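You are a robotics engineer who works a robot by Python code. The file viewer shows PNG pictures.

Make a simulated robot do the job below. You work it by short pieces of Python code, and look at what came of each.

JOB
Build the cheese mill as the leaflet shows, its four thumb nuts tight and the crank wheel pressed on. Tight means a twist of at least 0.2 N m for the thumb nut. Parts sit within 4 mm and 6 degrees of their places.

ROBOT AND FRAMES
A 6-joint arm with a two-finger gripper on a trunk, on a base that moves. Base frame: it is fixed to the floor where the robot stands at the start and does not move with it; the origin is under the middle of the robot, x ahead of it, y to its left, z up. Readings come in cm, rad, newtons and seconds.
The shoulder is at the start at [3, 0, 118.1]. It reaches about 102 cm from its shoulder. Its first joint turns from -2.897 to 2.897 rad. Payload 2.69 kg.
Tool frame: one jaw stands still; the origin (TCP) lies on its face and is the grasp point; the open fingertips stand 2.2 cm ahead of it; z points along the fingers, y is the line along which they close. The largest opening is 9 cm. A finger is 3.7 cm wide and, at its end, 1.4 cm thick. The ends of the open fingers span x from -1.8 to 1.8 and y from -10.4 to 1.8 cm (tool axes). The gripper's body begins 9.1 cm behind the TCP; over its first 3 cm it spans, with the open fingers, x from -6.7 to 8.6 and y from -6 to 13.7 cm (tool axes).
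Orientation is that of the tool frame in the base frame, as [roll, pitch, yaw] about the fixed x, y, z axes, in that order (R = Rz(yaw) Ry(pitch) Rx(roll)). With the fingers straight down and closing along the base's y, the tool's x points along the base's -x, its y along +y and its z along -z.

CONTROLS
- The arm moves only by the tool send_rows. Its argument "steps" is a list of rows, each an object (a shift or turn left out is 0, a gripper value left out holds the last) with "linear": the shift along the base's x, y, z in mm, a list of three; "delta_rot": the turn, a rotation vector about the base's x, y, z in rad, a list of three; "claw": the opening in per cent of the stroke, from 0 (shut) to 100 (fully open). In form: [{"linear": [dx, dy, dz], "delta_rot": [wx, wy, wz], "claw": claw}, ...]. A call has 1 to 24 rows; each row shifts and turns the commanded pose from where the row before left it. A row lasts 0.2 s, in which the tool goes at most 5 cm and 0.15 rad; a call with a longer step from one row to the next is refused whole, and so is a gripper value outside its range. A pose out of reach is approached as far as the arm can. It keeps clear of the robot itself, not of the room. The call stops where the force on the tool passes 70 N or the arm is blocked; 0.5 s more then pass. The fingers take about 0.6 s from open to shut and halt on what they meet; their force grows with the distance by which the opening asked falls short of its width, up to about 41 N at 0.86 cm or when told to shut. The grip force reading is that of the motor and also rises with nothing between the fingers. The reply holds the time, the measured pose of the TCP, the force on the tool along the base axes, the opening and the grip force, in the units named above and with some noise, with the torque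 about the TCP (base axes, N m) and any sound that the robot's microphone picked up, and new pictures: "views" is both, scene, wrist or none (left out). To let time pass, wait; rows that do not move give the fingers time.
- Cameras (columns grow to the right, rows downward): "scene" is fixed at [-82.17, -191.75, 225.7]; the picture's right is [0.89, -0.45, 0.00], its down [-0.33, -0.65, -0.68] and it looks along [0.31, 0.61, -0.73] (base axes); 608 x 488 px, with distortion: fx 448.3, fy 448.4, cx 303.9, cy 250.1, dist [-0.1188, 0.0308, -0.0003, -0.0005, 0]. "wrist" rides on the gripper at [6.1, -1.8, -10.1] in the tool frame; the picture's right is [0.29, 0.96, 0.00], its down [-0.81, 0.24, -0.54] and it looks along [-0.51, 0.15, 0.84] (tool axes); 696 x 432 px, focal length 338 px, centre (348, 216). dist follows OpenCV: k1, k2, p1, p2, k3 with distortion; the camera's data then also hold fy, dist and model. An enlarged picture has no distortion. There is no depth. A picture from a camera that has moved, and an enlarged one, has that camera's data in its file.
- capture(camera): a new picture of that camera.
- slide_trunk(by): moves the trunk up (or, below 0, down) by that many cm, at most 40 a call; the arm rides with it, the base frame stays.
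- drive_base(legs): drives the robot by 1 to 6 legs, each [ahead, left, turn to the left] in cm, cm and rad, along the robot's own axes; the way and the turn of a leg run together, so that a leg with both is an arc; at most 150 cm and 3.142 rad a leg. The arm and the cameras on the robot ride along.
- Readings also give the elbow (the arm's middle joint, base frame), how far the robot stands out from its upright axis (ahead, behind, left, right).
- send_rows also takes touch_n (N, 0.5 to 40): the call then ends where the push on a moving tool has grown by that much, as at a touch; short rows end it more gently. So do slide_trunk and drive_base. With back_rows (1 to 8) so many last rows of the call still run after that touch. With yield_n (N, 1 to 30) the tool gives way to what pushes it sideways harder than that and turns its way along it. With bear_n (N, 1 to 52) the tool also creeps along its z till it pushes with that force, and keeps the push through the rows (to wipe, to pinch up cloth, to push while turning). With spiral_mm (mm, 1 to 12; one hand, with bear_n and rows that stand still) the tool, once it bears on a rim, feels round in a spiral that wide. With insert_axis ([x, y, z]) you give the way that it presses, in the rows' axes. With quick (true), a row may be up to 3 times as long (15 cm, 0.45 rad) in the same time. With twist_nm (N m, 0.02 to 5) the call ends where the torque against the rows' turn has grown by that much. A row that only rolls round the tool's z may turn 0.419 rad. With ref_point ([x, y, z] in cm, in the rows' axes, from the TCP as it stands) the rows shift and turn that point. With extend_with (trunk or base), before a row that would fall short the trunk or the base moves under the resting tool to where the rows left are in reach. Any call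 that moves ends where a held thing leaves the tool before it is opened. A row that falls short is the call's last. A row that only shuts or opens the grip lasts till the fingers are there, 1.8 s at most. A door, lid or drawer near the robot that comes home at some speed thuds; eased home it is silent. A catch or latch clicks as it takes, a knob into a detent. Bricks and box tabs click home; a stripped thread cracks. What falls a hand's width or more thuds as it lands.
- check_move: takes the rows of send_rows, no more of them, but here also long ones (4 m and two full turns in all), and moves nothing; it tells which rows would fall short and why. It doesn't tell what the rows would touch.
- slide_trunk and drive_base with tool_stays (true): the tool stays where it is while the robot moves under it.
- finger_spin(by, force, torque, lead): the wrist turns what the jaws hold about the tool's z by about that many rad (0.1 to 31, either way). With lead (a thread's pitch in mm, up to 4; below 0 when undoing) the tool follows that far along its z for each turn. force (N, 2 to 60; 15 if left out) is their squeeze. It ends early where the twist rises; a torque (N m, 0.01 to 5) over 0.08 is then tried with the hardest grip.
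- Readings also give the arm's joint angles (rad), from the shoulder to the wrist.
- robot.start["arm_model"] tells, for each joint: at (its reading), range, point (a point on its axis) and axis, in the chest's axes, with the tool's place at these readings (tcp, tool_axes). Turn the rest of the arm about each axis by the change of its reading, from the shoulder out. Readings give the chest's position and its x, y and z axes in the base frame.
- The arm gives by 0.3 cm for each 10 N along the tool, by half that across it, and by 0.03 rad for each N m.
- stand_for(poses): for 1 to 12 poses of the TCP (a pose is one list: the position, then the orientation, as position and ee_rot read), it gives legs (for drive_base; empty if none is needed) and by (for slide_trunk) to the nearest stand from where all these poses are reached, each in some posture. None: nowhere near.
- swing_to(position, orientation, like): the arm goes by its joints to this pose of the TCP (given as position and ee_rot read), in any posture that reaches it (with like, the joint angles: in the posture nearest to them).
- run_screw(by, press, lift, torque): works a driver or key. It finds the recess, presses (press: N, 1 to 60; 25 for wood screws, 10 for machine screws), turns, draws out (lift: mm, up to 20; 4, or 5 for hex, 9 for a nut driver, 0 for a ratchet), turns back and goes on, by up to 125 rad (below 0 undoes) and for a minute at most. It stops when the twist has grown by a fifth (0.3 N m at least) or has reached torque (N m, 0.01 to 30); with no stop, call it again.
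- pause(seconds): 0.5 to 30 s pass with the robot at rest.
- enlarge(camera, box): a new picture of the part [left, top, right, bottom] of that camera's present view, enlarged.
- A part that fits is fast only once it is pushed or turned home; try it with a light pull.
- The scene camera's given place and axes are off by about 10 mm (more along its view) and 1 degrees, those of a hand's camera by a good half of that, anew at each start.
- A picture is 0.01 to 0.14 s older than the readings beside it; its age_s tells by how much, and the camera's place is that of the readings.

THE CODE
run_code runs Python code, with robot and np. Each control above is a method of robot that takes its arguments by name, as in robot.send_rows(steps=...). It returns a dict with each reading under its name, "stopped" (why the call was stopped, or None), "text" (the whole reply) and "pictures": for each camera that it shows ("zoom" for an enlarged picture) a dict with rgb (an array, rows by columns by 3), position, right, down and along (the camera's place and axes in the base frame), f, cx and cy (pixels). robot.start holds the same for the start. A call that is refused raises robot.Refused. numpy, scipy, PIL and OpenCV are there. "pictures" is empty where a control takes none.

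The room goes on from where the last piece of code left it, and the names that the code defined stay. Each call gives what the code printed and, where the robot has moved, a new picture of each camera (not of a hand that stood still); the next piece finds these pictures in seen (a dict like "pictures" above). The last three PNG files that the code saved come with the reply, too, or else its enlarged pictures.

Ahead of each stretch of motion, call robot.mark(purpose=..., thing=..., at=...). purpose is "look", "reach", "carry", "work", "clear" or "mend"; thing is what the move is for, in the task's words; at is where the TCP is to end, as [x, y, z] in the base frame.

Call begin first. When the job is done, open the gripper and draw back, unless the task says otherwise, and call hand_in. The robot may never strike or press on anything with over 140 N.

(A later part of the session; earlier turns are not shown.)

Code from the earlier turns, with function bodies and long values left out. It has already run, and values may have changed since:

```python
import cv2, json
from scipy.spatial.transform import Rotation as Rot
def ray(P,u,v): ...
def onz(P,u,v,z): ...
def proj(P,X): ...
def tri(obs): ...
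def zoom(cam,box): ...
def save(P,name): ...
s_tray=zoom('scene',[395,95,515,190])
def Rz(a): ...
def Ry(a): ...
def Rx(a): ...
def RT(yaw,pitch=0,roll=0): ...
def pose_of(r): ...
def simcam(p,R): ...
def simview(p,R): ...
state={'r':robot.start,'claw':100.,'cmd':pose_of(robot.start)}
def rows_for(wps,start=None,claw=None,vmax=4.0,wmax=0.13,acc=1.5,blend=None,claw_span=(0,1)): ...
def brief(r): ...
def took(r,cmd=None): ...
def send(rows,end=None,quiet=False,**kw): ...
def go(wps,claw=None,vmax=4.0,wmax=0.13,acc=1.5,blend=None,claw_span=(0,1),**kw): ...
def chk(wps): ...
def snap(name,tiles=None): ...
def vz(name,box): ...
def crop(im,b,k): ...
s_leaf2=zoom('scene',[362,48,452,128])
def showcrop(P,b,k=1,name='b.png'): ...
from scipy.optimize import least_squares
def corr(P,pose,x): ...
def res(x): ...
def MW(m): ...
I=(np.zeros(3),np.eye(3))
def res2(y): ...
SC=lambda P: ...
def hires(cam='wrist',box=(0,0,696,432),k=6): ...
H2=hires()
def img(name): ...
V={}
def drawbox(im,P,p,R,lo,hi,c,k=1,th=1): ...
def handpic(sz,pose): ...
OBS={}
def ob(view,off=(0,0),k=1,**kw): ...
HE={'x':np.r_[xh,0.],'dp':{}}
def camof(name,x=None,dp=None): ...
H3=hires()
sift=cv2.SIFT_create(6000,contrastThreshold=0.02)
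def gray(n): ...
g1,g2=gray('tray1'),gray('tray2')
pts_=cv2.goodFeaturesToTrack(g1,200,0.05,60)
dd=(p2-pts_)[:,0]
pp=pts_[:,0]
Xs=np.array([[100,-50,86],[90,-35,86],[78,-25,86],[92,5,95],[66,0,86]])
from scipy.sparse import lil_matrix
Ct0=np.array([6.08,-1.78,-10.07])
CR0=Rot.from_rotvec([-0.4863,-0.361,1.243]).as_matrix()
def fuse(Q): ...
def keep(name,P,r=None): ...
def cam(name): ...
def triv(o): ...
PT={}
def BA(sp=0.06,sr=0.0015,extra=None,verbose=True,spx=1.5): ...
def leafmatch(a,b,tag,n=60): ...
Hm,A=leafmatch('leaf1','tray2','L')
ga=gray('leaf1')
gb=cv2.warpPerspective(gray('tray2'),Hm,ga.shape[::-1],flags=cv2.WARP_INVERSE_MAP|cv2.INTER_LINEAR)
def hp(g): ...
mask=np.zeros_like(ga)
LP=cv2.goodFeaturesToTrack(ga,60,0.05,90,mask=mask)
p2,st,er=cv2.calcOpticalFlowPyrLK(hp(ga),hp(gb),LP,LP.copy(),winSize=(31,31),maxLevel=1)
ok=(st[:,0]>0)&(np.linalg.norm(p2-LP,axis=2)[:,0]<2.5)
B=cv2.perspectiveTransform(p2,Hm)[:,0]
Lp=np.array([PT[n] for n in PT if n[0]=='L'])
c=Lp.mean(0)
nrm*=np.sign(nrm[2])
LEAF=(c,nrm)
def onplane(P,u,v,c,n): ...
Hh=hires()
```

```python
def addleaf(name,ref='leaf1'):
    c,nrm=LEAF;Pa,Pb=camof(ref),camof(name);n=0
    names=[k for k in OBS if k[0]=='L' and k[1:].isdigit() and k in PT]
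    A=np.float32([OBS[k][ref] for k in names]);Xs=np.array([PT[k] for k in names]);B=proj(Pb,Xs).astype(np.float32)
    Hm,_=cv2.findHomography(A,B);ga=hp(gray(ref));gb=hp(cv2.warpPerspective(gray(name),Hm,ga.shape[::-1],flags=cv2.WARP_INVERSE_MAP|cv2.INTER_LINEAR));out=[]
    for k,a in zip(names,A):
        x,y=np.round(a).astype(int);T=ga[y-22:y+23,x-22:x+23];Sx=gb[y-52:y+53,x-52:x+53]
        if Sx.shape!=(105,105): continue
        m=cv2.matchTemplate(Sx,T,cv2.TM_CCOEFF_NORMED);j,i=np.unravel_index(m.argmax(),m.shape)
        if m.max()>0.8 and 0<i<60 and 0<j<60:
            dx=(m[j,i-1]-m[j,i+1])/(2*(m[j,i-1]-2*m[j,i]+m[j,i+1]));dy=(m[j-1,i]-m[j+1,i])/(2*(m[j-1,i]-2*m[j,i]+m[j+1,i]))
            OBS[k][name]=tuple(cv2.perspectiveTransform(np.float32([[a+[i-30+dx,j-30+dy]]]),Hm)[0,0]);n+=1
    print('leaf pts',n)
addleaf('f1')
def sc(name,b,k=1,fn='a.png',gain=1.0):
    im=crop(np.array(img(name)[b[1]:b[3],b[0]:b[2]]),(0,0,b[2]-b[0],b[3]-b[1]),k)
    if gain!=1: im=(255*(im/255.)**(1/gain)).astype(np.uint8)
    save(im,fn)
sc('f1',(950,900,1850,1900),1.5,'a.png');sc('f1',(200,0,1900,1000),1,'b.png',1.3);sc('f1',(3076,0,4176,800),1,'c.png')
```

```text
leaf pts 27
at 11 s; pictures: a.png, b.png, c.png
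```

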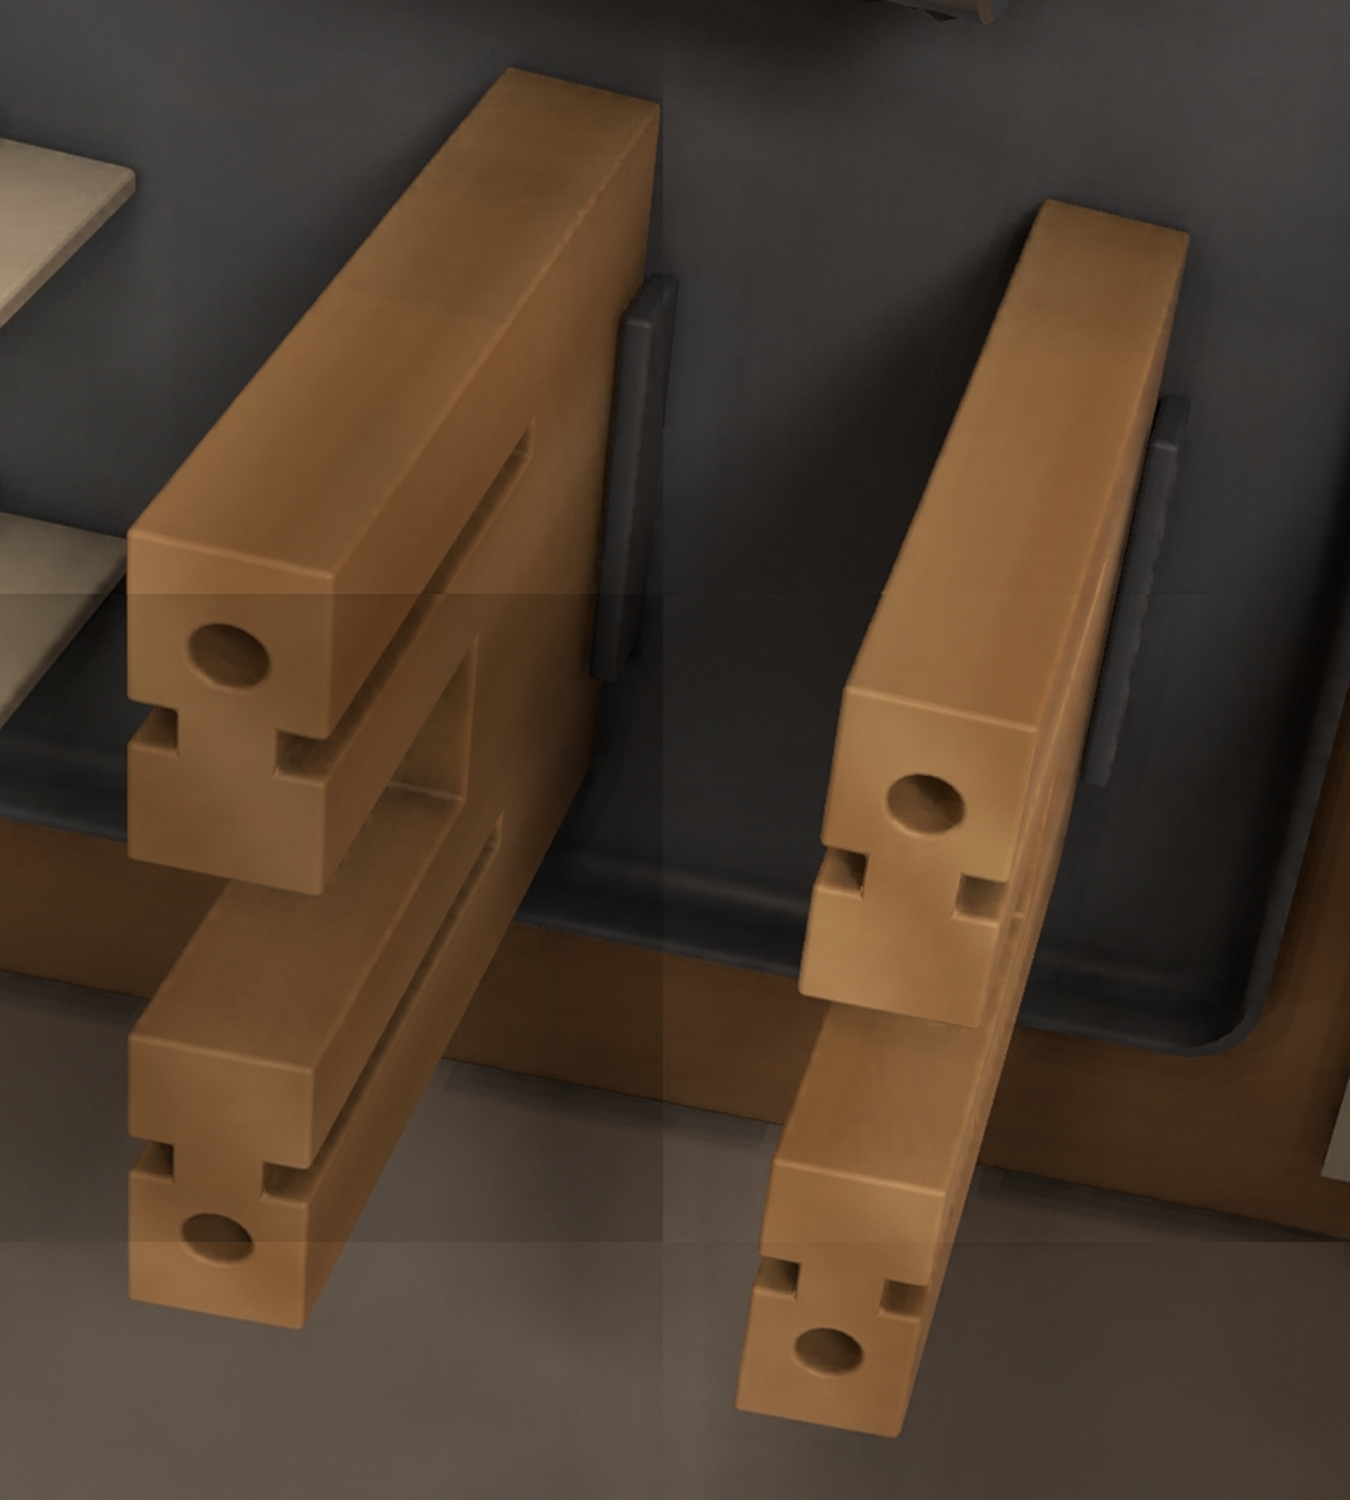

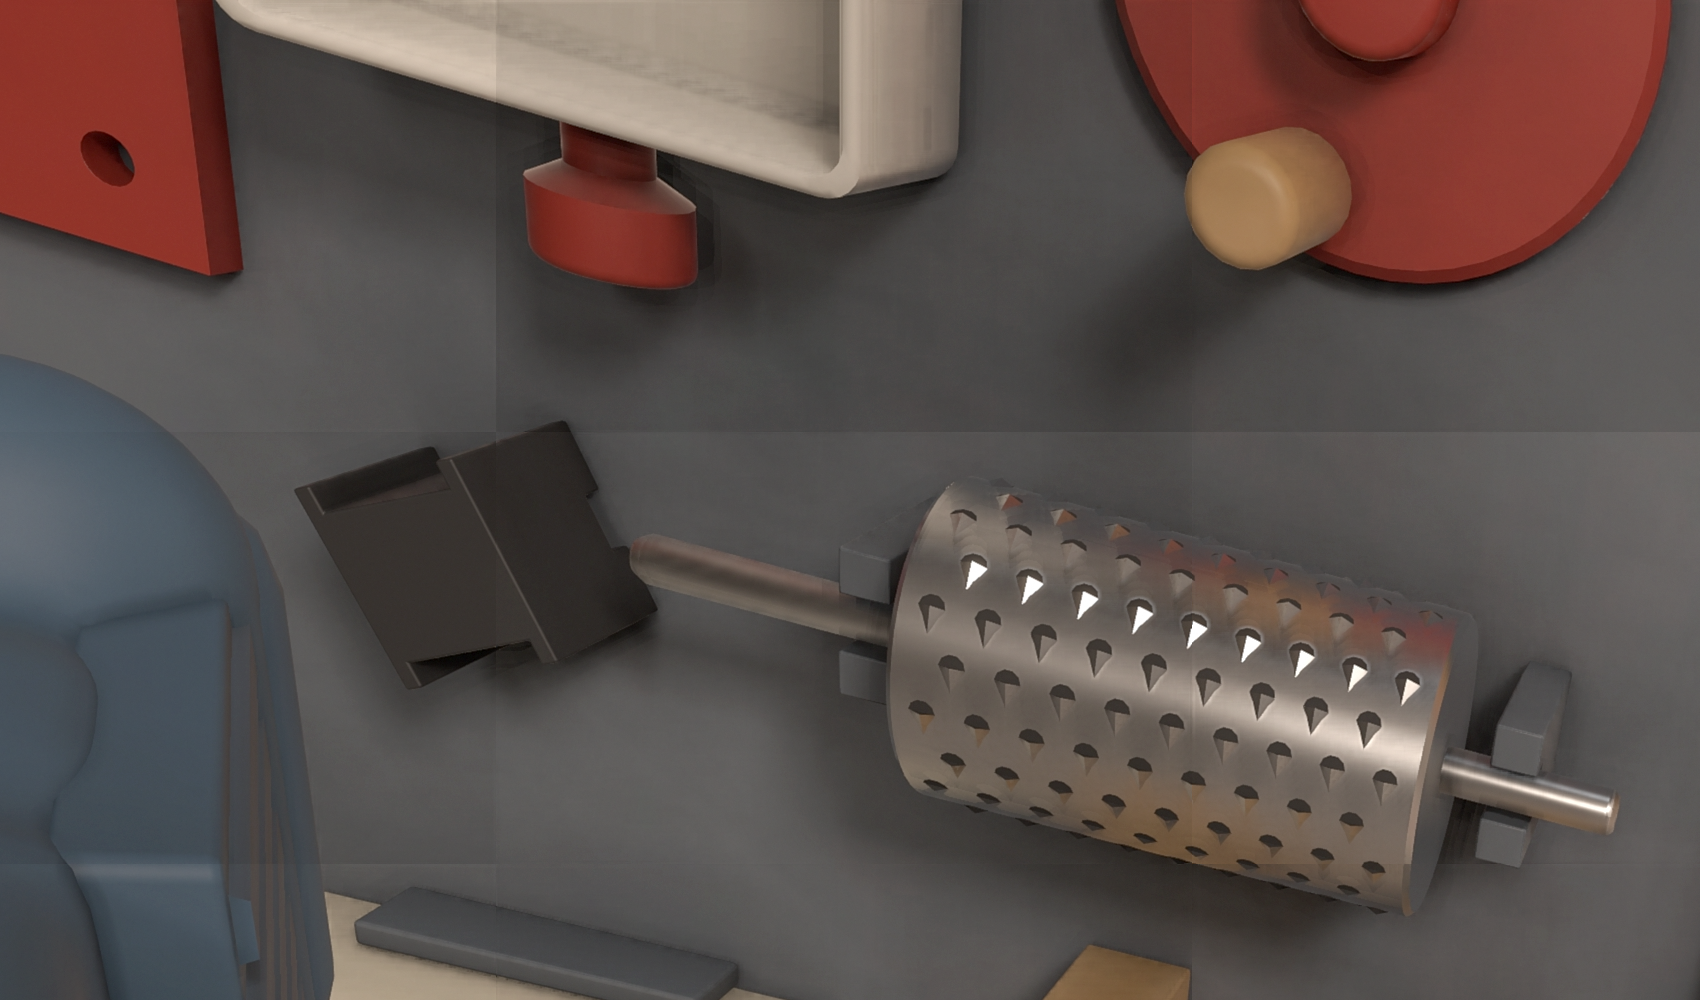

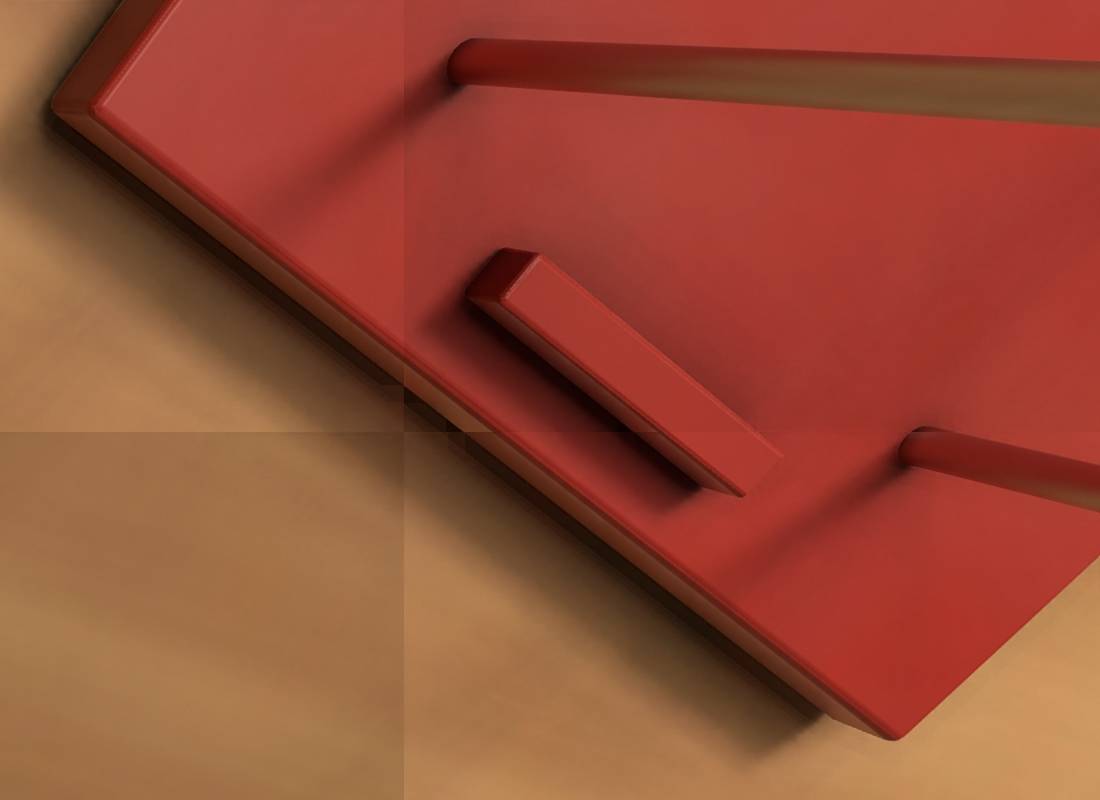

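```python
ob('f1',(200,0),h2=(107,158),lc2=(211,275),k1a=(295,490),k1b=(441,461),k1c=(411,689),k1d=(553,661),shS=(1613,812),han=(1236,207))
ob('tray1',(600,0),k1a=(1310,706),k1b=(1441,714),k1c=(1312,829),k1d=(1430,837))
ob('tray1',(1900,0),Abr=(549,1116),Abl=(606,1141),shS=(800,1077),han=(798,750))
ob('f1',(950,900),1.5,Abr=(1048,199),Abl=(1190,234))
ob('f1',(3076,0),cBR=(92,110),sR1=(540,254),sR2=(502,299),sL1=(783,455),sL2=(741,497),cBL=(897,741))
ob('leaf1',(1450,0),sR2=(351,790),sL2=(553,936))
ob('f1',(0,0),0.4,pA2=(352,473),pB2=(357,581))
BA()
for n in PT:
    if n[0]!='L': print(n,PT[n])
def frame_pts(d):
    L,T,N,Hs,Hh=d
    return dict(fr=(-L/2,-T/2,0),fl=(-L/2,T/2,0),nfr=(-N/2,-T/2,0),nfl=(-N/2,T/2,0),nbr=(N/2,-T/2,0),nbl=(N/2,T/2,0),br=(L/2,-T/2,0),bl=(L/2,T/2,0),hf=(-Hs,0,0),hb=(Hs,0,0),dfr=(-L/2,-T/2,-Hh),dfl=(-L/2,T/2,-Hh))
oB=dict(fr=(129,531),fl=(334,573),nfr=(128,857),nfl=(322,894),nbr=(131,1037),nbl=(313,1069),br=(129,1299),bl=(303,1329),hf=(229,655),hb=(217,1237),dfr=(511,67),dfl=(660,104))
oA=dict(fr=(846,686),fl=(1035,728),nfr=(799,993),nfl=(979,1026),nbr=(775,1159),nbl=(945,1191),br=(736,1409),bl=(899,1438),hf=(925,803),hb=(828,1351),dfr=(1048,199),dfl=(1190,234))
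Pf=camof('f1');zb=(PT['Abr'][2]+PT['Abl'][2])/2
def res(x):
    m=frame_pts(x[:5]);out=[]
    for o,q in ((oA,x[5:8]),(oB,x[8:11])):
        for k,uv in o.items(): out+=list(proj(Pf,np.r_[q[:2],zb+x[4]]+Rz(q[2])@m[k])[0]-(np.array(uv)/1.5+[950,900]))
    return out
s=least_squares(res,[10.6,2,2.6,4.1,11,99,-15,9,100,-22,9]);print(s.x,zb,np.abs(s.fun).mean());FR=s.x.copy()
save(np.zeros((8,8,3),np.uint8),'a.png')
```

```text
HE rot deg [-0.619 -0.214  0.845] +- [0.114 0.154 0.091] t [ 0.445  0.883 -0.727] +- [0.214 0.39  0.42 ] f 0.00029400174499048375
leaf1 67 med 0.06 [-0.015  0.032 -0.012] [-0.415 -0.158  1.   ] []
tray2 59 med 0.07 [-0.043 -0.013 -0.039] [-0.397  0.685  1.225] []
tray1 40 med 0.13 [ 0.025  0.02  -0.027] [-0.38   0.098 -0.721] [('k1b', np.float64(6.3))]
f1 42 med 0.10 [ 0.003 -0.007  0.048] [ 0.426 -0.311 -0.044] []
wc 6 med 1.31 [ 0.029 -0.033  0.03 ] [ 0.051 -0.667 -1.761] [('cFR', np.float64(3.8))]
wa 12 med 0.51 [ 0.029 -0.033  0.03 ] [ 0.051 -0.667 -1.761] [('pA2', np.float64(3.9))]
cFR [54.587  0.929 85.982]
cFL [55.771 20.573 87.053]
cBR [68.988 -0.298 87.087]
tFR [57.923  5.015 99.854]
tFL [58.771 16.033 99.904]
tBR [66.299  4.38  99.902]
n1 [ 95.091 -42.036  86.662]
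n2 [109.127 -48.108  87.083]
n3 [ 97.71  -50.382  86.947]
n4 [101.879 -54.538  86.939]
h1 [ 89.34  -48.127  86.639]
h2 [ 88.235 -39.83   86.575]
lc1 [ 90.644 -49.22   86.88 ]
lc2 [ 89.339 -38.361  86.54 ]
pA1 [100.547 -36.949  92.387]
pA2 [ 98.903 -27.307  92.333]
pB1 [106.323 -35.984  92.507]
pB2 [104.836 -26.333  92.353]
k1a [ 91.055 -35.56   89.094]
k1b [ 89.492 -33.379  89.387]
k1c [ 93.67  -33.764  89.021]
k1d [ 92.108 -31.632  89.149]
shS [ 87.115 -15.083  89.38 ]
han [ 80.713 -22.986  90.649]
Abr [ 94.062 -16.321  85.929]
Abl [ 93.773 -14.437  85.872]
sR2 [68.451  6.678 88.245]
sL2 [68.922 12.616 88.126]
[ 10.919   1.934   2.557   4.195  11.381  99.303 -14.528   9.435 100.431 -21.407   9.358] 85.900957332498 0.8039519795154769
at 11 s; pictures: a.png
```

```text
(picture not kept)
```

```python
def toolcam(name):
    Q=dict(V[name]);Q['pose']=(np.zeros(3),np.eye(3));return camof(Q,dp=np.zeros(6))
def line(im,P,a,b,c,off=(0,0),k=1,th=1):
    uv=(proj(P,np.array([a,b],float))-off+0.5)*k-0.5;cv2.line(im,tuple(np.round(uv[0]*16).astype(int)),tuple(np.round(uv[1]*16).astype(int)),c,th,cv2.LINE_AA,4)
def getcrop(name,b,k=1,gain=1):
    im=cv2.resize(np.array(img(name)[b[1]:b[3],b[0]:b[2]]),None,fx=k,fy=k,interpolation=cv2.INTER_CUBIC if k>=1 else cv2.INTER_AREA)
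    return (255*(im/255.)**(1/gain)).astype(np.uint8) if gain!=1 else im
b=(1850,750,2650,2000);im=getcrop('f1',b,1.1,2.2);T=toolcam('f1');im0=im.copy()
for x in (-1.85,1.85): line(im,T,(x,0,2.2),(x,0,-5),(255,255,0),b[:2],1.1)
for z in (2.2,0,-2,-4): line(im,T,(-1.85,0,z),(1.85,0,z),(255,255,0),b[:2],1.1)
line(im,T,(1.85,0,2.2),(1.85,1.4,2.2),(0,255,0),b[:2],1.1);line(im,T,(1.85,1.8,2.2),(1.85,1.8,-2),(0,255,0),b[:2],1.1)
save(np.hstack([im0,im]),'a.png')
```

```text
at 11 s; pictures: a.png
```

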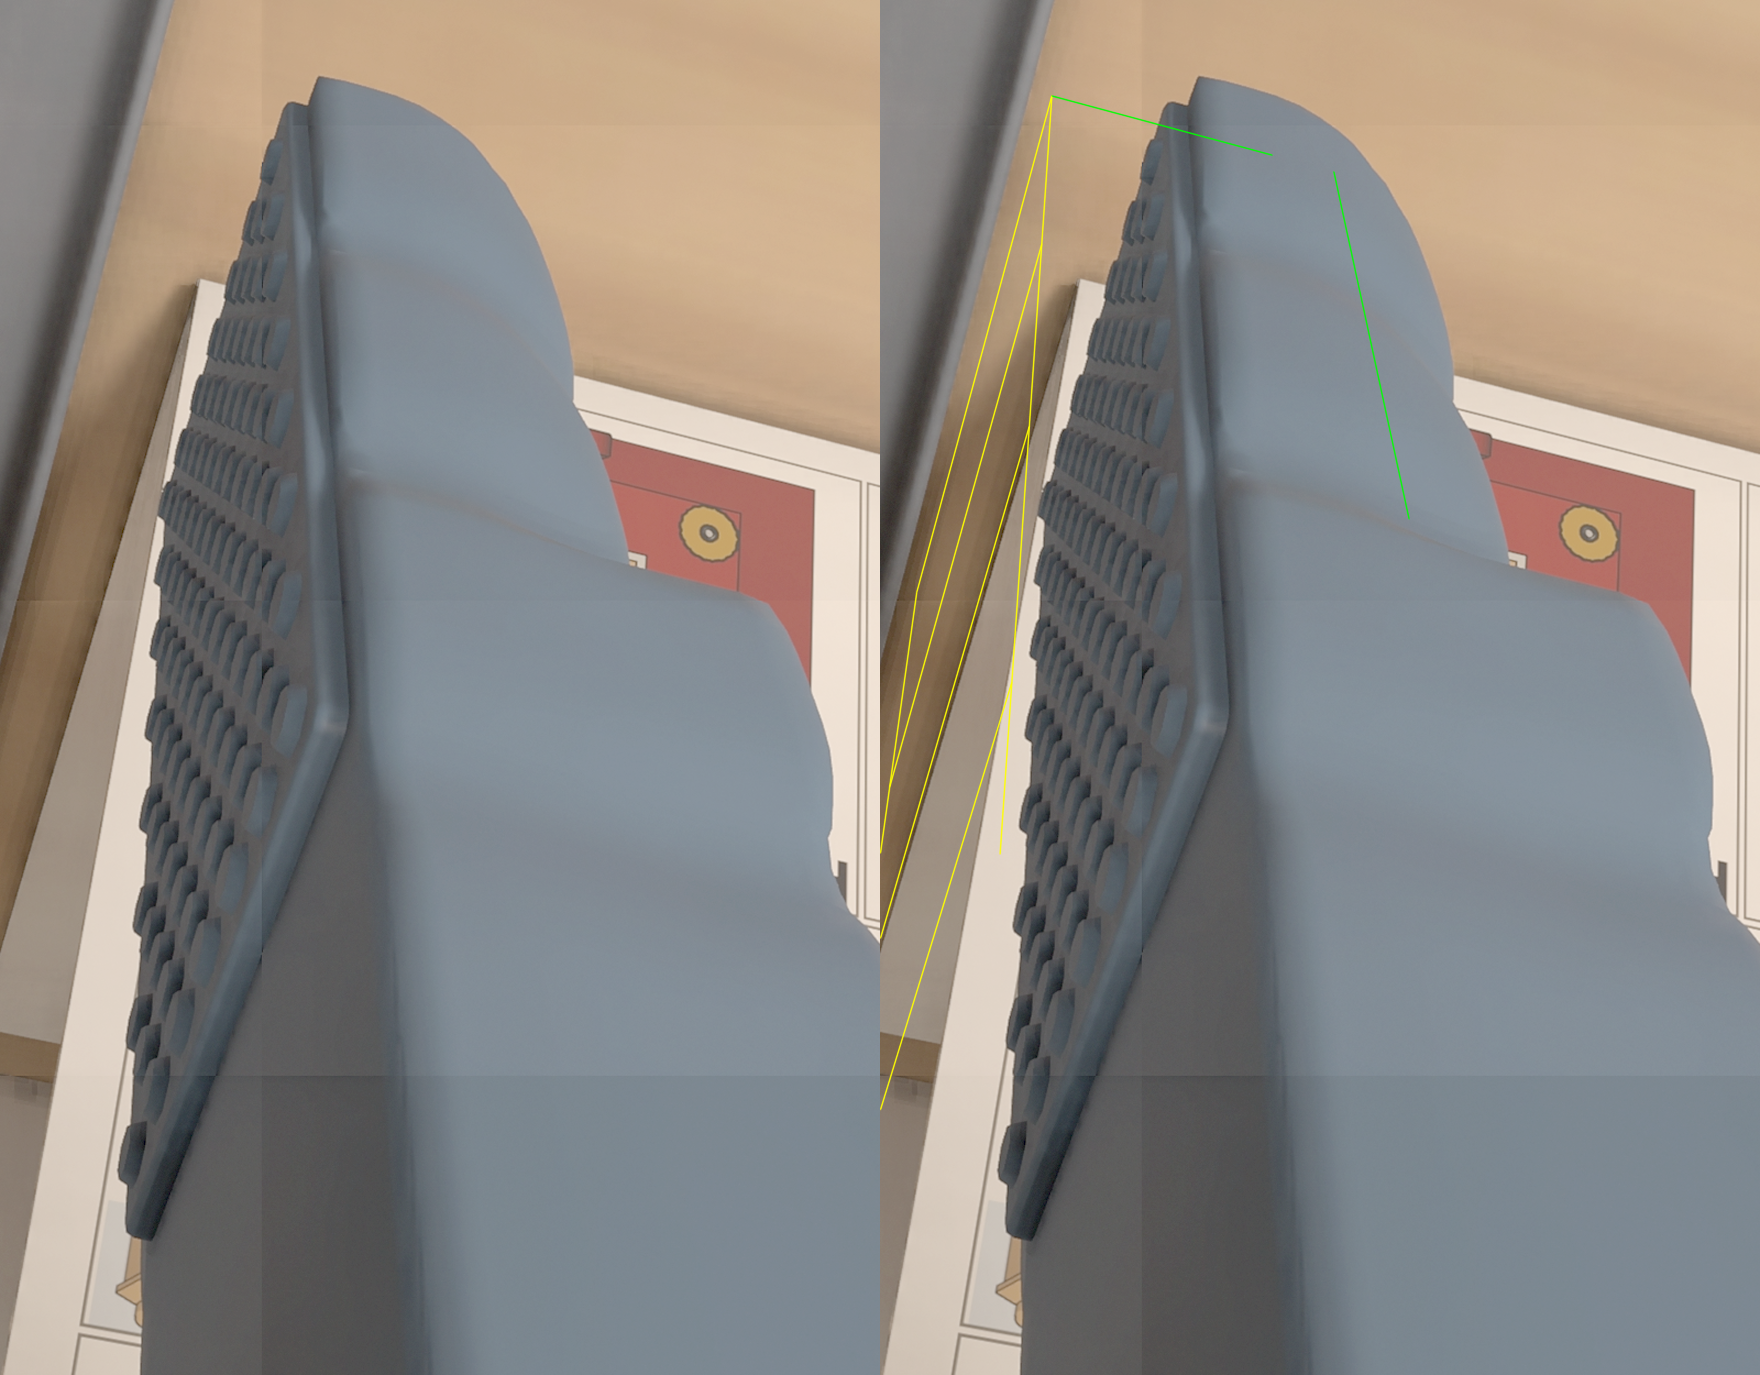

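```python
cp=lambda u,v:(1850+u/1.1,750+v/1.1)
T=toolcam('f1');print(T['position'])
for n,uv in dict(tip=(318,76),near=(405,1375),near2=(370,800),far=(141,1370),padnear1=(285,103),padnear2=(320,722),padfar2=(127,1228),bumpn1=(268,160),bumpn2=(290,718),bumpf2=(125,1155),bumpf1=(163,505),outer=(573,390)).items():
    o,d=ray(T,*cp(*uv));print(n,'dy/dx',d[1]/-d[0],'dz/dx',d[2]/-d[0],'at x=1.85',o+d*(1.85-o[0])/d[0],'at -1.85',o+d*(-1.85-o[0])/d[0])
save(np.zeros((8,8,3),np.uint8),'a.png')
```

```text
[  6.525  -0.897 -10.797]
tip dy/dx 0.39759433908841 dz/dx 3.0094094811341665 at x=1.85 [1.85  0.962 3.272] at -1.85 [-1.85   2.433 14.407]
near dy/dx 0.37849057714084916 dz/dx 0.8318022325016117 at x=1.85 [ 1.85   0.873 -6.909] at -1.85 [-1.85   2.273 -3.831]
near2 dy/dx 0.3860943773402236 dz/dx 1.3683123754195607 at x=1.85 [ 1.85   0.908 -4.4  ] at -1.85 [-1.85   2.337  0.662]
far dy/dx 0.22357043653269318 dz/dx 0.8034750177339305 at x=1.85 [ 1.85   0.148 -7.041] at -1.85 [-1.85   0.976 -4.068]
padnear1 dy/dx 0.3468019047858405 dz/dx 2.8658735017361896 at x=1.85 [1.85  0.724 2.601] at -1.85 [-1.85   2.008 13.205]
padnear2 dy/dx 0.3485629817157258 dz/dx 1.4574875499303994 at x=1.85 [ 1.85   0.733 -3.983] at -1.85 [-1.85   2.022  1.409]
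padfar2 dy/dx 0.21151707924213686 dz/dx 0.9012707101966567 at x=1.85 [ 1.85   0.092 -6.584] at -1.85 [-1.85   0.875 -3.249]
bumpn1 dy/dx 0.32027917784748816 dz/dx 2.644928506073725 at x=1.85 [1.85  0.6   1.568] at -1.85 [-1.85   1.786 11.354]
bumpn2 dy/dx 0.3232545671789834 dz/dx 1.453653785472285 at x=1.85 [ 1.85   0.614 -4.001] at -1.85 [-1.85   1.81   1.377]
bumpf2 dy/dx 0.2079058399679893 dz/dx 0.9574883102751561 at x=1.85 [ 1.85   0.075 -6.321] at -1.85 [-1.85   0.844 -2.778]
bumpf1 dy/dx 0.20983673381313214 dz/dx 1.7401780467930852 at x=1.85 [ 1.85   0.084 -2.662] at -1.85 [-1.85   0.861  3.777]
outer dy/dx 0.666655948886933 dz/dx 2.201238608253575 at x=1.85 [ 1.85   2.22  -0.506] at -1.85 [-1.85   4.686  7.638]
at 11 s; pictures: a.png
```

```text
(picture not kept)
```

```python
def extra(x):
    Q=dict(V['f1']);Q['pose']=(np.zeros(3),np.eye(3));T=camof(Q,x,np.zeros(6));out=[]
    def at(uv,X):
        o,d=ray(T,*cp(*uv));return o+d*(X-o[0])/d[0]
    out.append(((at((290,718),1.5)[1]+at((125,1155),-1.5)[1])/2-0.08)/0.12)
    out.append((at((405,1375),1.8)[1]-at((141,1370),-1.8)[1])/0.07)
    return np.array(out)
BA(extra=extra)
sz=hires('scene',(380,40,481,121));sz2=zoom('scene',[395,95,496,176])
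save(cv2.resize(np.clip(sz['rgb']*1.4,0,255).astype(np.uint8),None,fx=2.5,fy=2.5,interpolation=cv2.INTER_CUBIC),'a.png');print(sz['rgb'].shape)
```

```text
HE rot deg [-0.646 -0.269  0.852] +- [0.114 0.151 0.09 ] t [ 0.483  0.26  -1.257] +- [0.189 0.124 0.26 ] f 0.0003893617416942438
leaf1 67 med 0.06 [-0.029  0.042 -0.01 ] [-0.39  -0.303  1.189] []
tray2 59 med 0.07 [-0.045 -0.016 -0.041] [-0.492  0.657  1.25 ] []
tray1 40 med 0.14 [ 0.019  0.016 -0.021] [-0.554  0.09  -0.74 ] [('k1b', np.float64(6.3))]
f1 42 med 0.12 [ 0.005 -0.012  0.043] [ 0.356 -0.256 -0.006] []
wc 6 med 1.16 [ 0.051 -0.03   0.03 ] [ 0.429 -0.596 -1.933] [('cFR', np.float64(4.3))]
wa 12 med 0.54 [ 0.051 -0.03   0.03 ] [ 0.429 -0.596 -1.933] [('pA2', np.float64(4.0))]
extra [ 0.477 -0.971]
(486, 608, 3)
at 11 s; pictures: a.png
```

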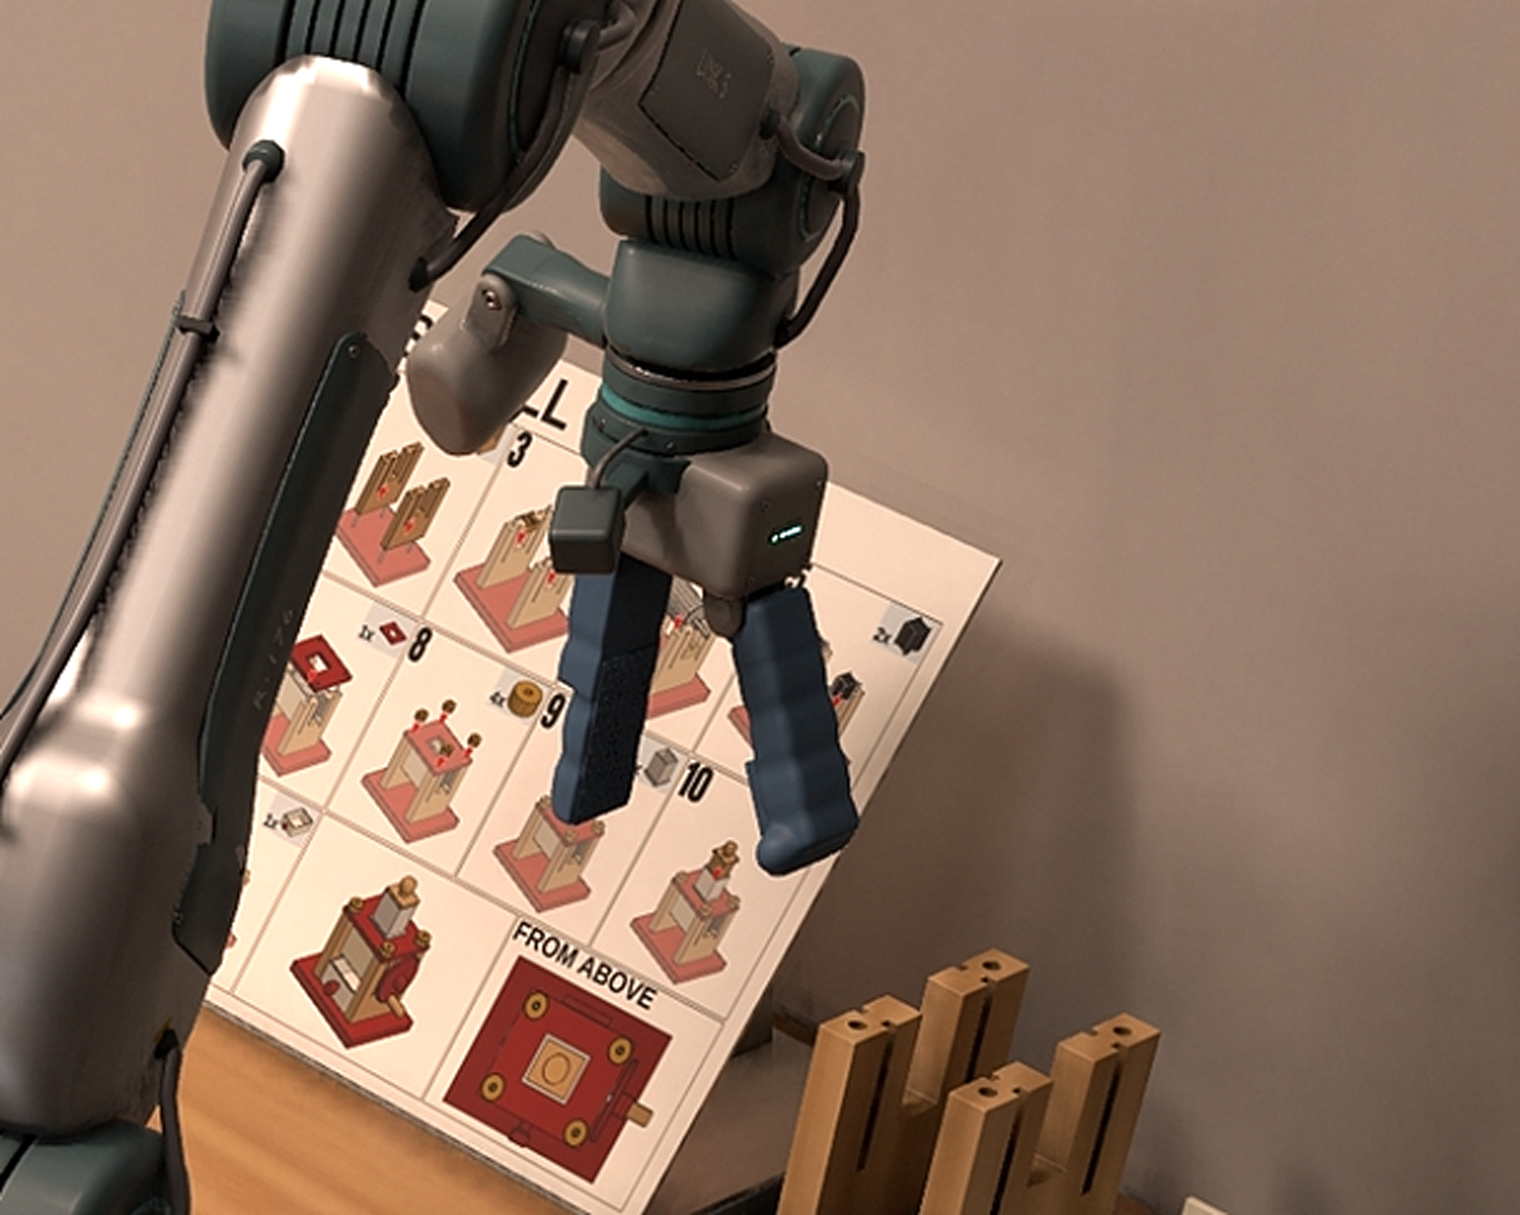

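```python
def fitframes():
    Pf=camof('f1');zb=(PT['Abr'][2]+PT['Abl'][2])/2
    def res(x):
        m=frame_pts(x[:5]);out=[]
        for o,q in ((oA,x[5:8]),(oB,x[8:11])):
            for k,uv in o.items(): out+=list(proj(Pf,np.r_[q[:2],zb+x[4]]+Rz(q[2])@m[k])[0]-(np.array(uv)/1.5+[950,900]))
        return out
    s=least_squares(res,[10.6,2,2.6,4.1,11,99,-15,9,100,-22,9]);return s.x,zb
FR,zb=fitframes();print(FR,zb)
fp=lambda q,k:np.r_[q[:2],zb+FR[4]]+Rz(q[2])@frame_pts(FR[:5])[k]
Lp=np.array([PT[n] for n in PT if n[0]=='L']);c=Lp.mean(0);nrm=np.linalg.svd(Lp-c)[2][2];nrm*=np.sign(nrm[2]);LEAF=(c,nrm)
LC=[onplane(camof('tray1'),4175-u,2591-v,c,nrm) for u,v in [(590,15),(488,963),(1456,1437)]];LC.append(LC[2]+LC[0]-LC[1]);print(np.array(LC))
k=2.5
sobs=[(fp(FR[5:8],'hf'),sz,856/k,1024/k),(fp(FR[5:8],'hb'),sz,990/k,965/k),(fp(FR[8:],'hf'),sz,988/k,1091/k),(fp(FR[8:],'hb'),sz,1122/k,1031/k),(LC[3],sz,998/k,558/k),
(LC[0],s_leaf2,493/2,81/2),(LC[1],s_leaf2,240/2,606/2),(LC[2],s_leaf2,783/2,906/2),(PT['tFR'],s_leaf2,134/2,679/2),(PT['tFL'],s_leaf2,33/2,584/2),(PT['tBR'],s_leaf2,279/2,648/2),
(PT['n1'],s_tray,349,267),(PT['n2'],s_tray,481,262),(PT['n4'],s_tray,473,306),(PT['h1'],s_tray,354,312),(PT['h2'],s_tray,291,275)]
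def res2(y): return np.r_[np.concatenate([(proj(corr(P,I,y),Xw)[0]-[u,v])/P['f']*2700 for Xw,P,u,v in sobs]),y[:3]/0.015,y[3:]/1.0]
s2=least_squares(res2,np.zeros(6),loss='soft_l1');ys=s2.x;print(ys,s2.fun)
p,R=camof('f1')['position'],V['f1']['pose'][1];p=V['f1']['pose'][0]
def scene_tool(P,u,v,pose,axis,val):
    o,d=ray(SC(P),u,v);p,R=pose;o=R.T@(o-p);d=R.T@d;return o+d*(val-o[axis])/d[axis]
for n,uv,xv in [('tip near',(578,822),1.8),('tip far',(629,805),-1.8),('mov tip near',(778,874),1.8),('mov tip far',(850,838),-1.8),('mov pad top',(748,765),1.8),('mov pad low',(762,835),1.8),('pivot',(724,614),1.8),('fix outer',(553,795),1.8),('fix outer up',(560,670),1.8)]:
    print(n,scene_tool(sz,uv[0]/k,uv[1]/k,V['f1']['pose'],0,xv))
save(np.zeros((8,8,3),np.uint8),'a.png')
```

```text
[ 10.939   1.935   2.563   4.203  11.377  99.418 -15.138   9.415 100.545 -22.025   9.321] 86.41737155244313
[[ 98.429  33.389 112.528]
 [ 83.692  31.075  86.664]
 [ 90.362 -10.41   86.491]
 [105.099  -8.096 112.354]]
[ 0.023 -0.004 -0.005  0.086 -0.346 -1.612] [ 0.071 -0.179  0.321 -0.14  -0.935 -0.426 -0.424 -0.685  0.635  1.529  0.15  -0.476 -0.761 -0.761  0.439  2.415  0.012  0.646 -0.165  0.147  0.591 -0.202
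  1.828  3.266 -0.309 -1.403 -0.007  0.077 -7.888 -3.65   0.303  1.424  1.55  -0.251 -0.307  0.086 -0.346 -1.612]
tip near [ 1.8   -0.112  1.981]
tip far [-1.8    0.398  2.545]
mov tip near [  1.8   -10.104   0.18 ]
mov tip far [ -1.8   -10.391  -0.308]
mov pad top [ 1.8   -7.669 -3.274]
mov pad low [ 1.8   -8.988 -0.964]
pivot [ 1.8   -5.147 -8.301]
fix outer [1.8   1.365 1.43 ]
fix outer up [ 1.8    2.14  -3.412]
at 11 s; pictures: a.png
```

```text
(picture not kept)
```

```python
def extra(x):
    Q=dict(V['f1']);Q['pose']=(np.zeros(3),np.eye(3));T=camof(Q,x,np.zeros(6));out=[]
    def at(uv,X):
        o,d=ray(T,*cp(*uv));return o+d*(X-o[0])/d[0]
    out.append(((at((290,718),1.5)[1]+at((125,1155),-1.5)[1])/2-0.08)/0.12)
    out.append((at((405,1375),1.8)[1]-at((141,1370),-1.8)[1])/0.1)
    out.append((at((318,76),1.8)[2]-2.2)/0.25)
    return np.array(out)
BA(extra=extra);FR,zb=fitframes();print(FR,zb)
def leafgeo():
    global LEAF,LC
    Lp=np.array([PT[n] for n in PT if n[0]=='L']);c=Lp.mean(0);nrm=np.linalg.svd(Lp-c)[2][2];nrm*=np.sign(nrm[2]);LEAF=(c,nrm)
    LC=[onplane(camof('tray1'),4175-u,2591-v,c,nrm) for u,v in [(590,15),(488,963),(1456,1437)]];LC.append(LC[2]+LC[0]-LC[1])
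leafgeo()
def grid(lo,hi,n=7): return np.array([[x,y,z] for x in np.linspace(lo[0],hi[0],n) for y in np.linspace(lo[1],hi[1],n) for z in np.linspace(lo[2],hi[2],n)])
HAND=np.vstack([grid((-6.7,6,-19),(6.7,13.7,-9.6)),grid((-4,-6.2,-24),(4,4.5,-9.1)),grid((4,-3.8,-13.5),(8.6,0.3,-9.1),4),grid((-1.85,0,-9),(1.85,3.3,-3),4),grid((-1.85,0,-3),(1.85,1.8,2.2),4)])
def leafclear(p,R):
    X=p+HAND@R.T;o=LC[2];a=LC[1]-LC[2];b=LC[3]-LC[2];la,lb=np.linalg.norm(a),np.linalg.norm(b);a=a/la;b=b/lb
    N=o+np.outer(np.clip((X-o)@a,0,la),a)+np.outer(np.clip((X-o)@b,0,lb),b);return np.linalg.norm(X-N,axis=1).min()
def framegrip(q,gap=0.0,u=-3.4,lean=15,dz=-1.5):
    return np.r_[q[:2],zb+FR[4]+dz]+Rz(q[2])@[u,FR[1]/2+gap,0],RT(q[2],lean)
for q in (FR[5:8],FR[8:]):
  for ln in (0,10,15,20): print(ln,leafclear(*framegrip(q,0.3,lean=ln)))
pg,Rg=framegrip(FR[5:8],0.35);pre=pg-Rg[:,2]*5.5
print(pg,pre,leafclear(pre,Rg))
robot.mark(purpose='reach',thing='side frame',at=list(pg))
r=go([(pre-Rg[:,2]*3,Rg),(pre,Rg)],claw=42)
Hh=hires();keep('f2',Hh);print(V['f2']['pose'][0]-pre)
save(cv2.resize(Hh['rgb'],None,fx=0.4,fy=0.4,interpolation=cv2.INTER_AREA),'a.png')
sz=hires('scene',(380,50,481,131));save(cv2.resize(np.clip(sz['rgb']*1.4,0,255).astype(np.uint8),None,fx=2,fy=2,interpolation=cv2.INTER_CUBIC),'b.png')
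```

```text
HE rot deg [-0.618 -0.235  0.84 ] +- [0.111 0.152 0.09 ] t [ 0.277  0.293 -1.34 ] +- [0.12  0.123 0.246] f 0.00041690134710040155
leaf1 67 med 0.05 [-0.019  0.038 -0.022] [-0.509 -0.026  1.05 ] []
tray2 59 med 0.07 [-0.039 -0.025 -0.044] [-0.563  0.652  1.082] []
tray1 40 med 0.12 [ 0.031  0.008 -0.028] [-0.589  0.072 -0.818] [('k1b', np.float64(6.4))]
f1 42 med 0.11 [-0.019 -0.     0.057] [ 0.488 -0.241 -0.008] []
wc 6 med 1.26 [ 0.046 -0.021  0.036] [ 0.493 -0.887 -1.619] [('cFR', np.float64(3.9))]
wa 12 med 0.54 [ 0.046 -0.021  0.036] [ 0.493 -0.887 -1.619] [('pA2', np.float64(3.8))]
extra [ 0.287 -0.991  0.348]
[ 10.929   1.935   2.56    4.199  11.383  99.566 -15.07    9.439 100.695 -21.954   9.356] 86.50822568684119
0 0.20098015734088234
10 1.820249838828866
15 2.195851000617941
20 2.419006648685223
0 0.2274290891664807
10 1.8141856550729962
15 2.826396631424578
20 3.823070749638279
[ 95.996 -14.328  96.391] [ 94.591 -14.562 101.704] 3.468116365413275
t 12.9 pos [94.36, -14.62, 101.76] rot [3.14, 0.261, -2.981] F [0.5, -0.5, -0.4] T [0.04, -0.02, -0.02] w 3.84 ff 0.0 STOP: None
[-0.12  -0.125 -0.034]
at 13 s; pictures: scene, wrist, a.png, b.png
```

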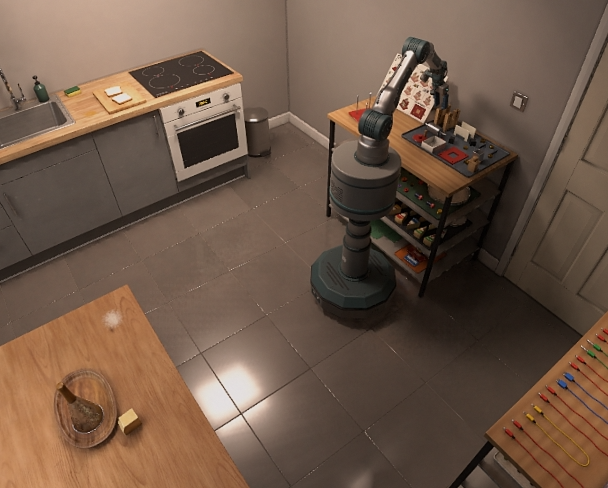

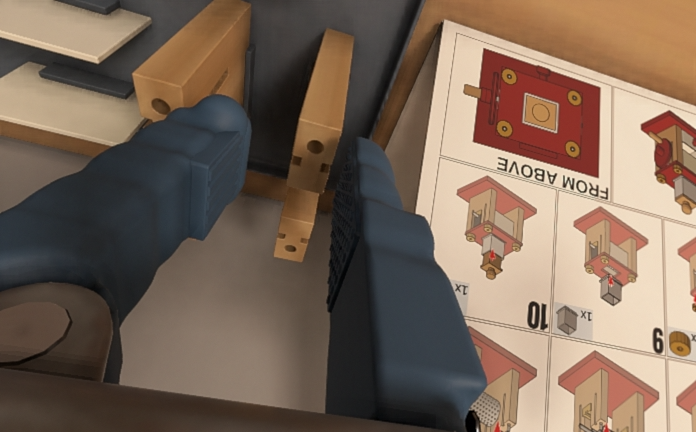

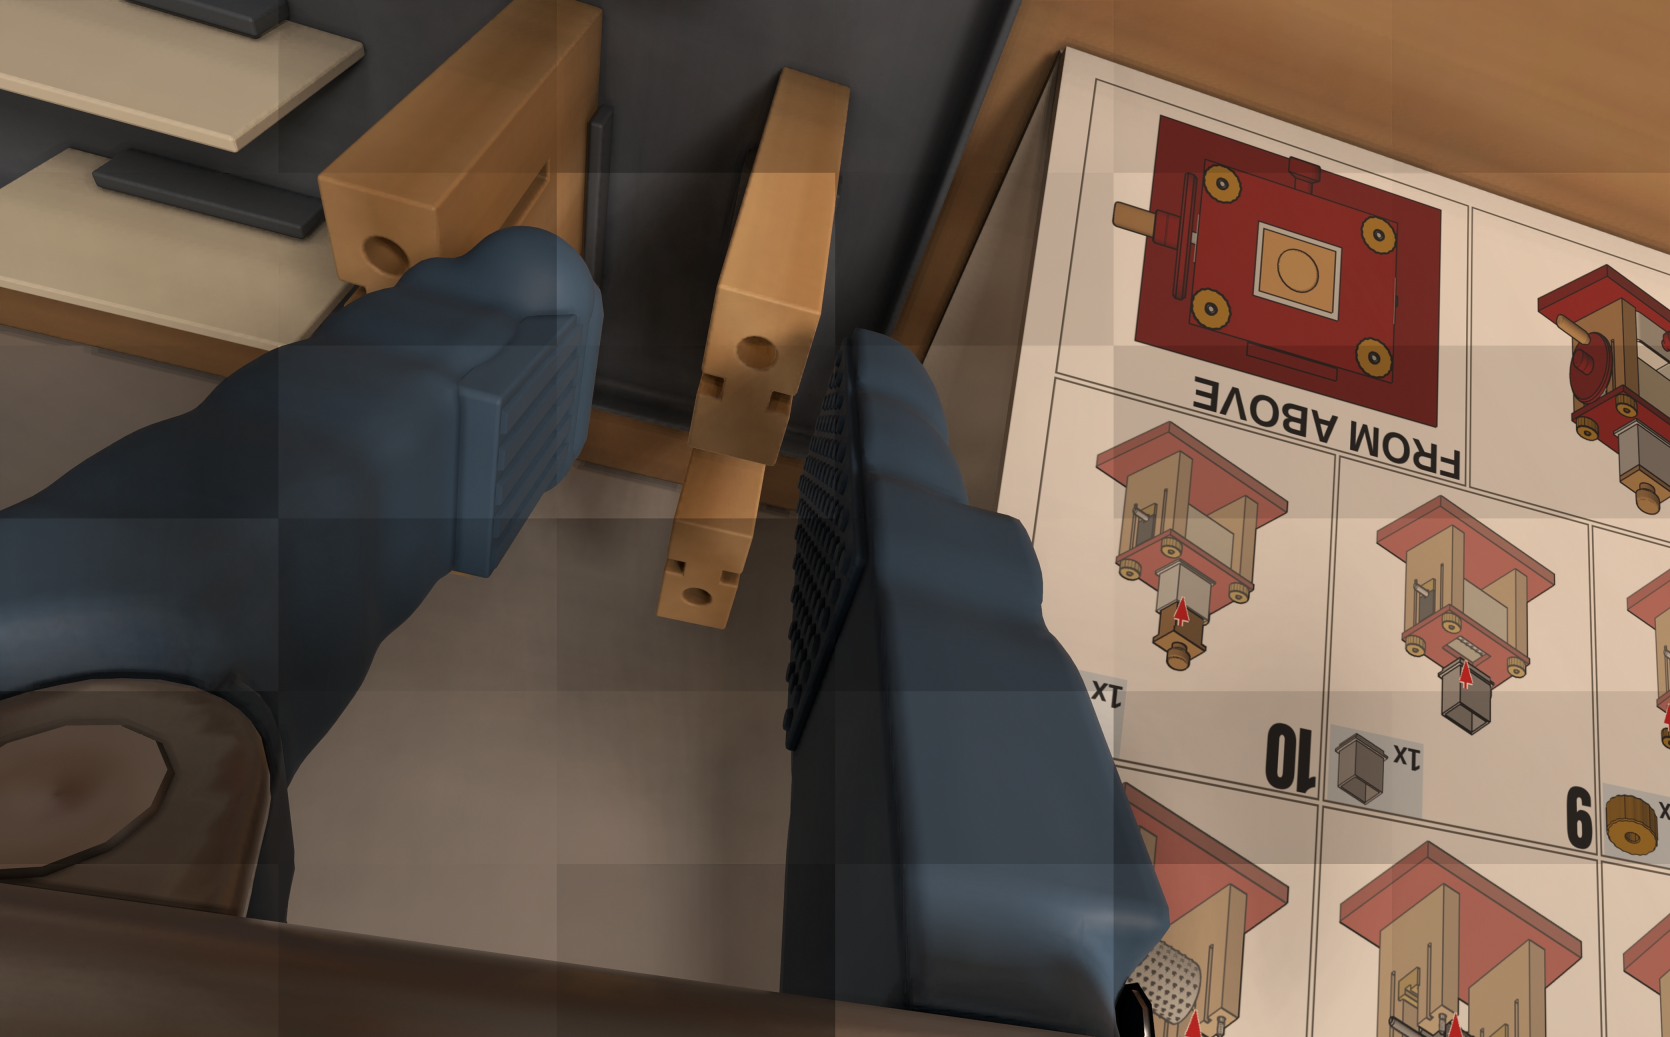

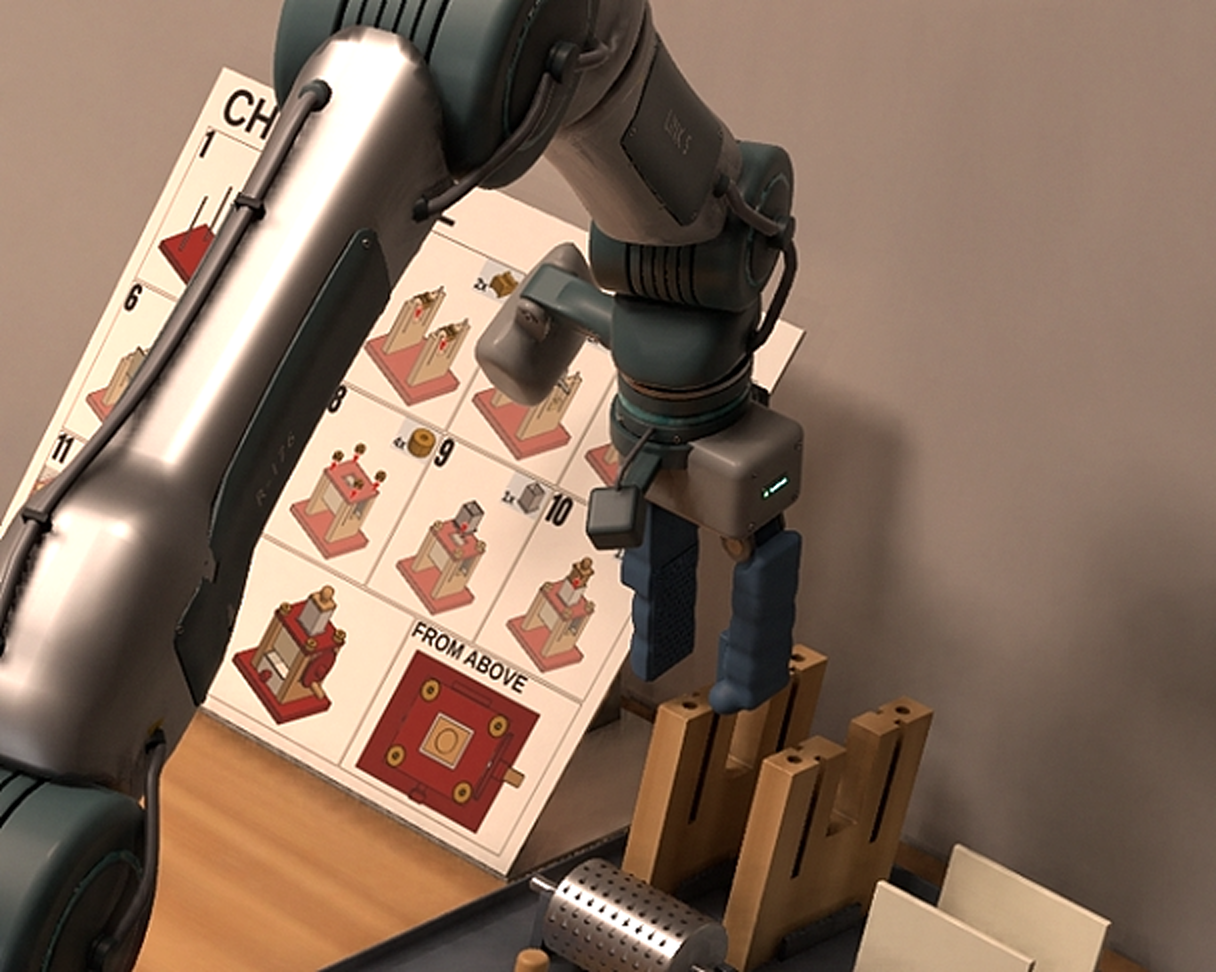

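```python
addleaf('f2')
sc('f2',(1550,100,2250,1650),1,'a.png',1.3);sc('f2',(700,0,1600,1600),1,'b.png',1.8)
```

```text
leaf pts 23
at 13 s; pictures: a.png, b.png
```

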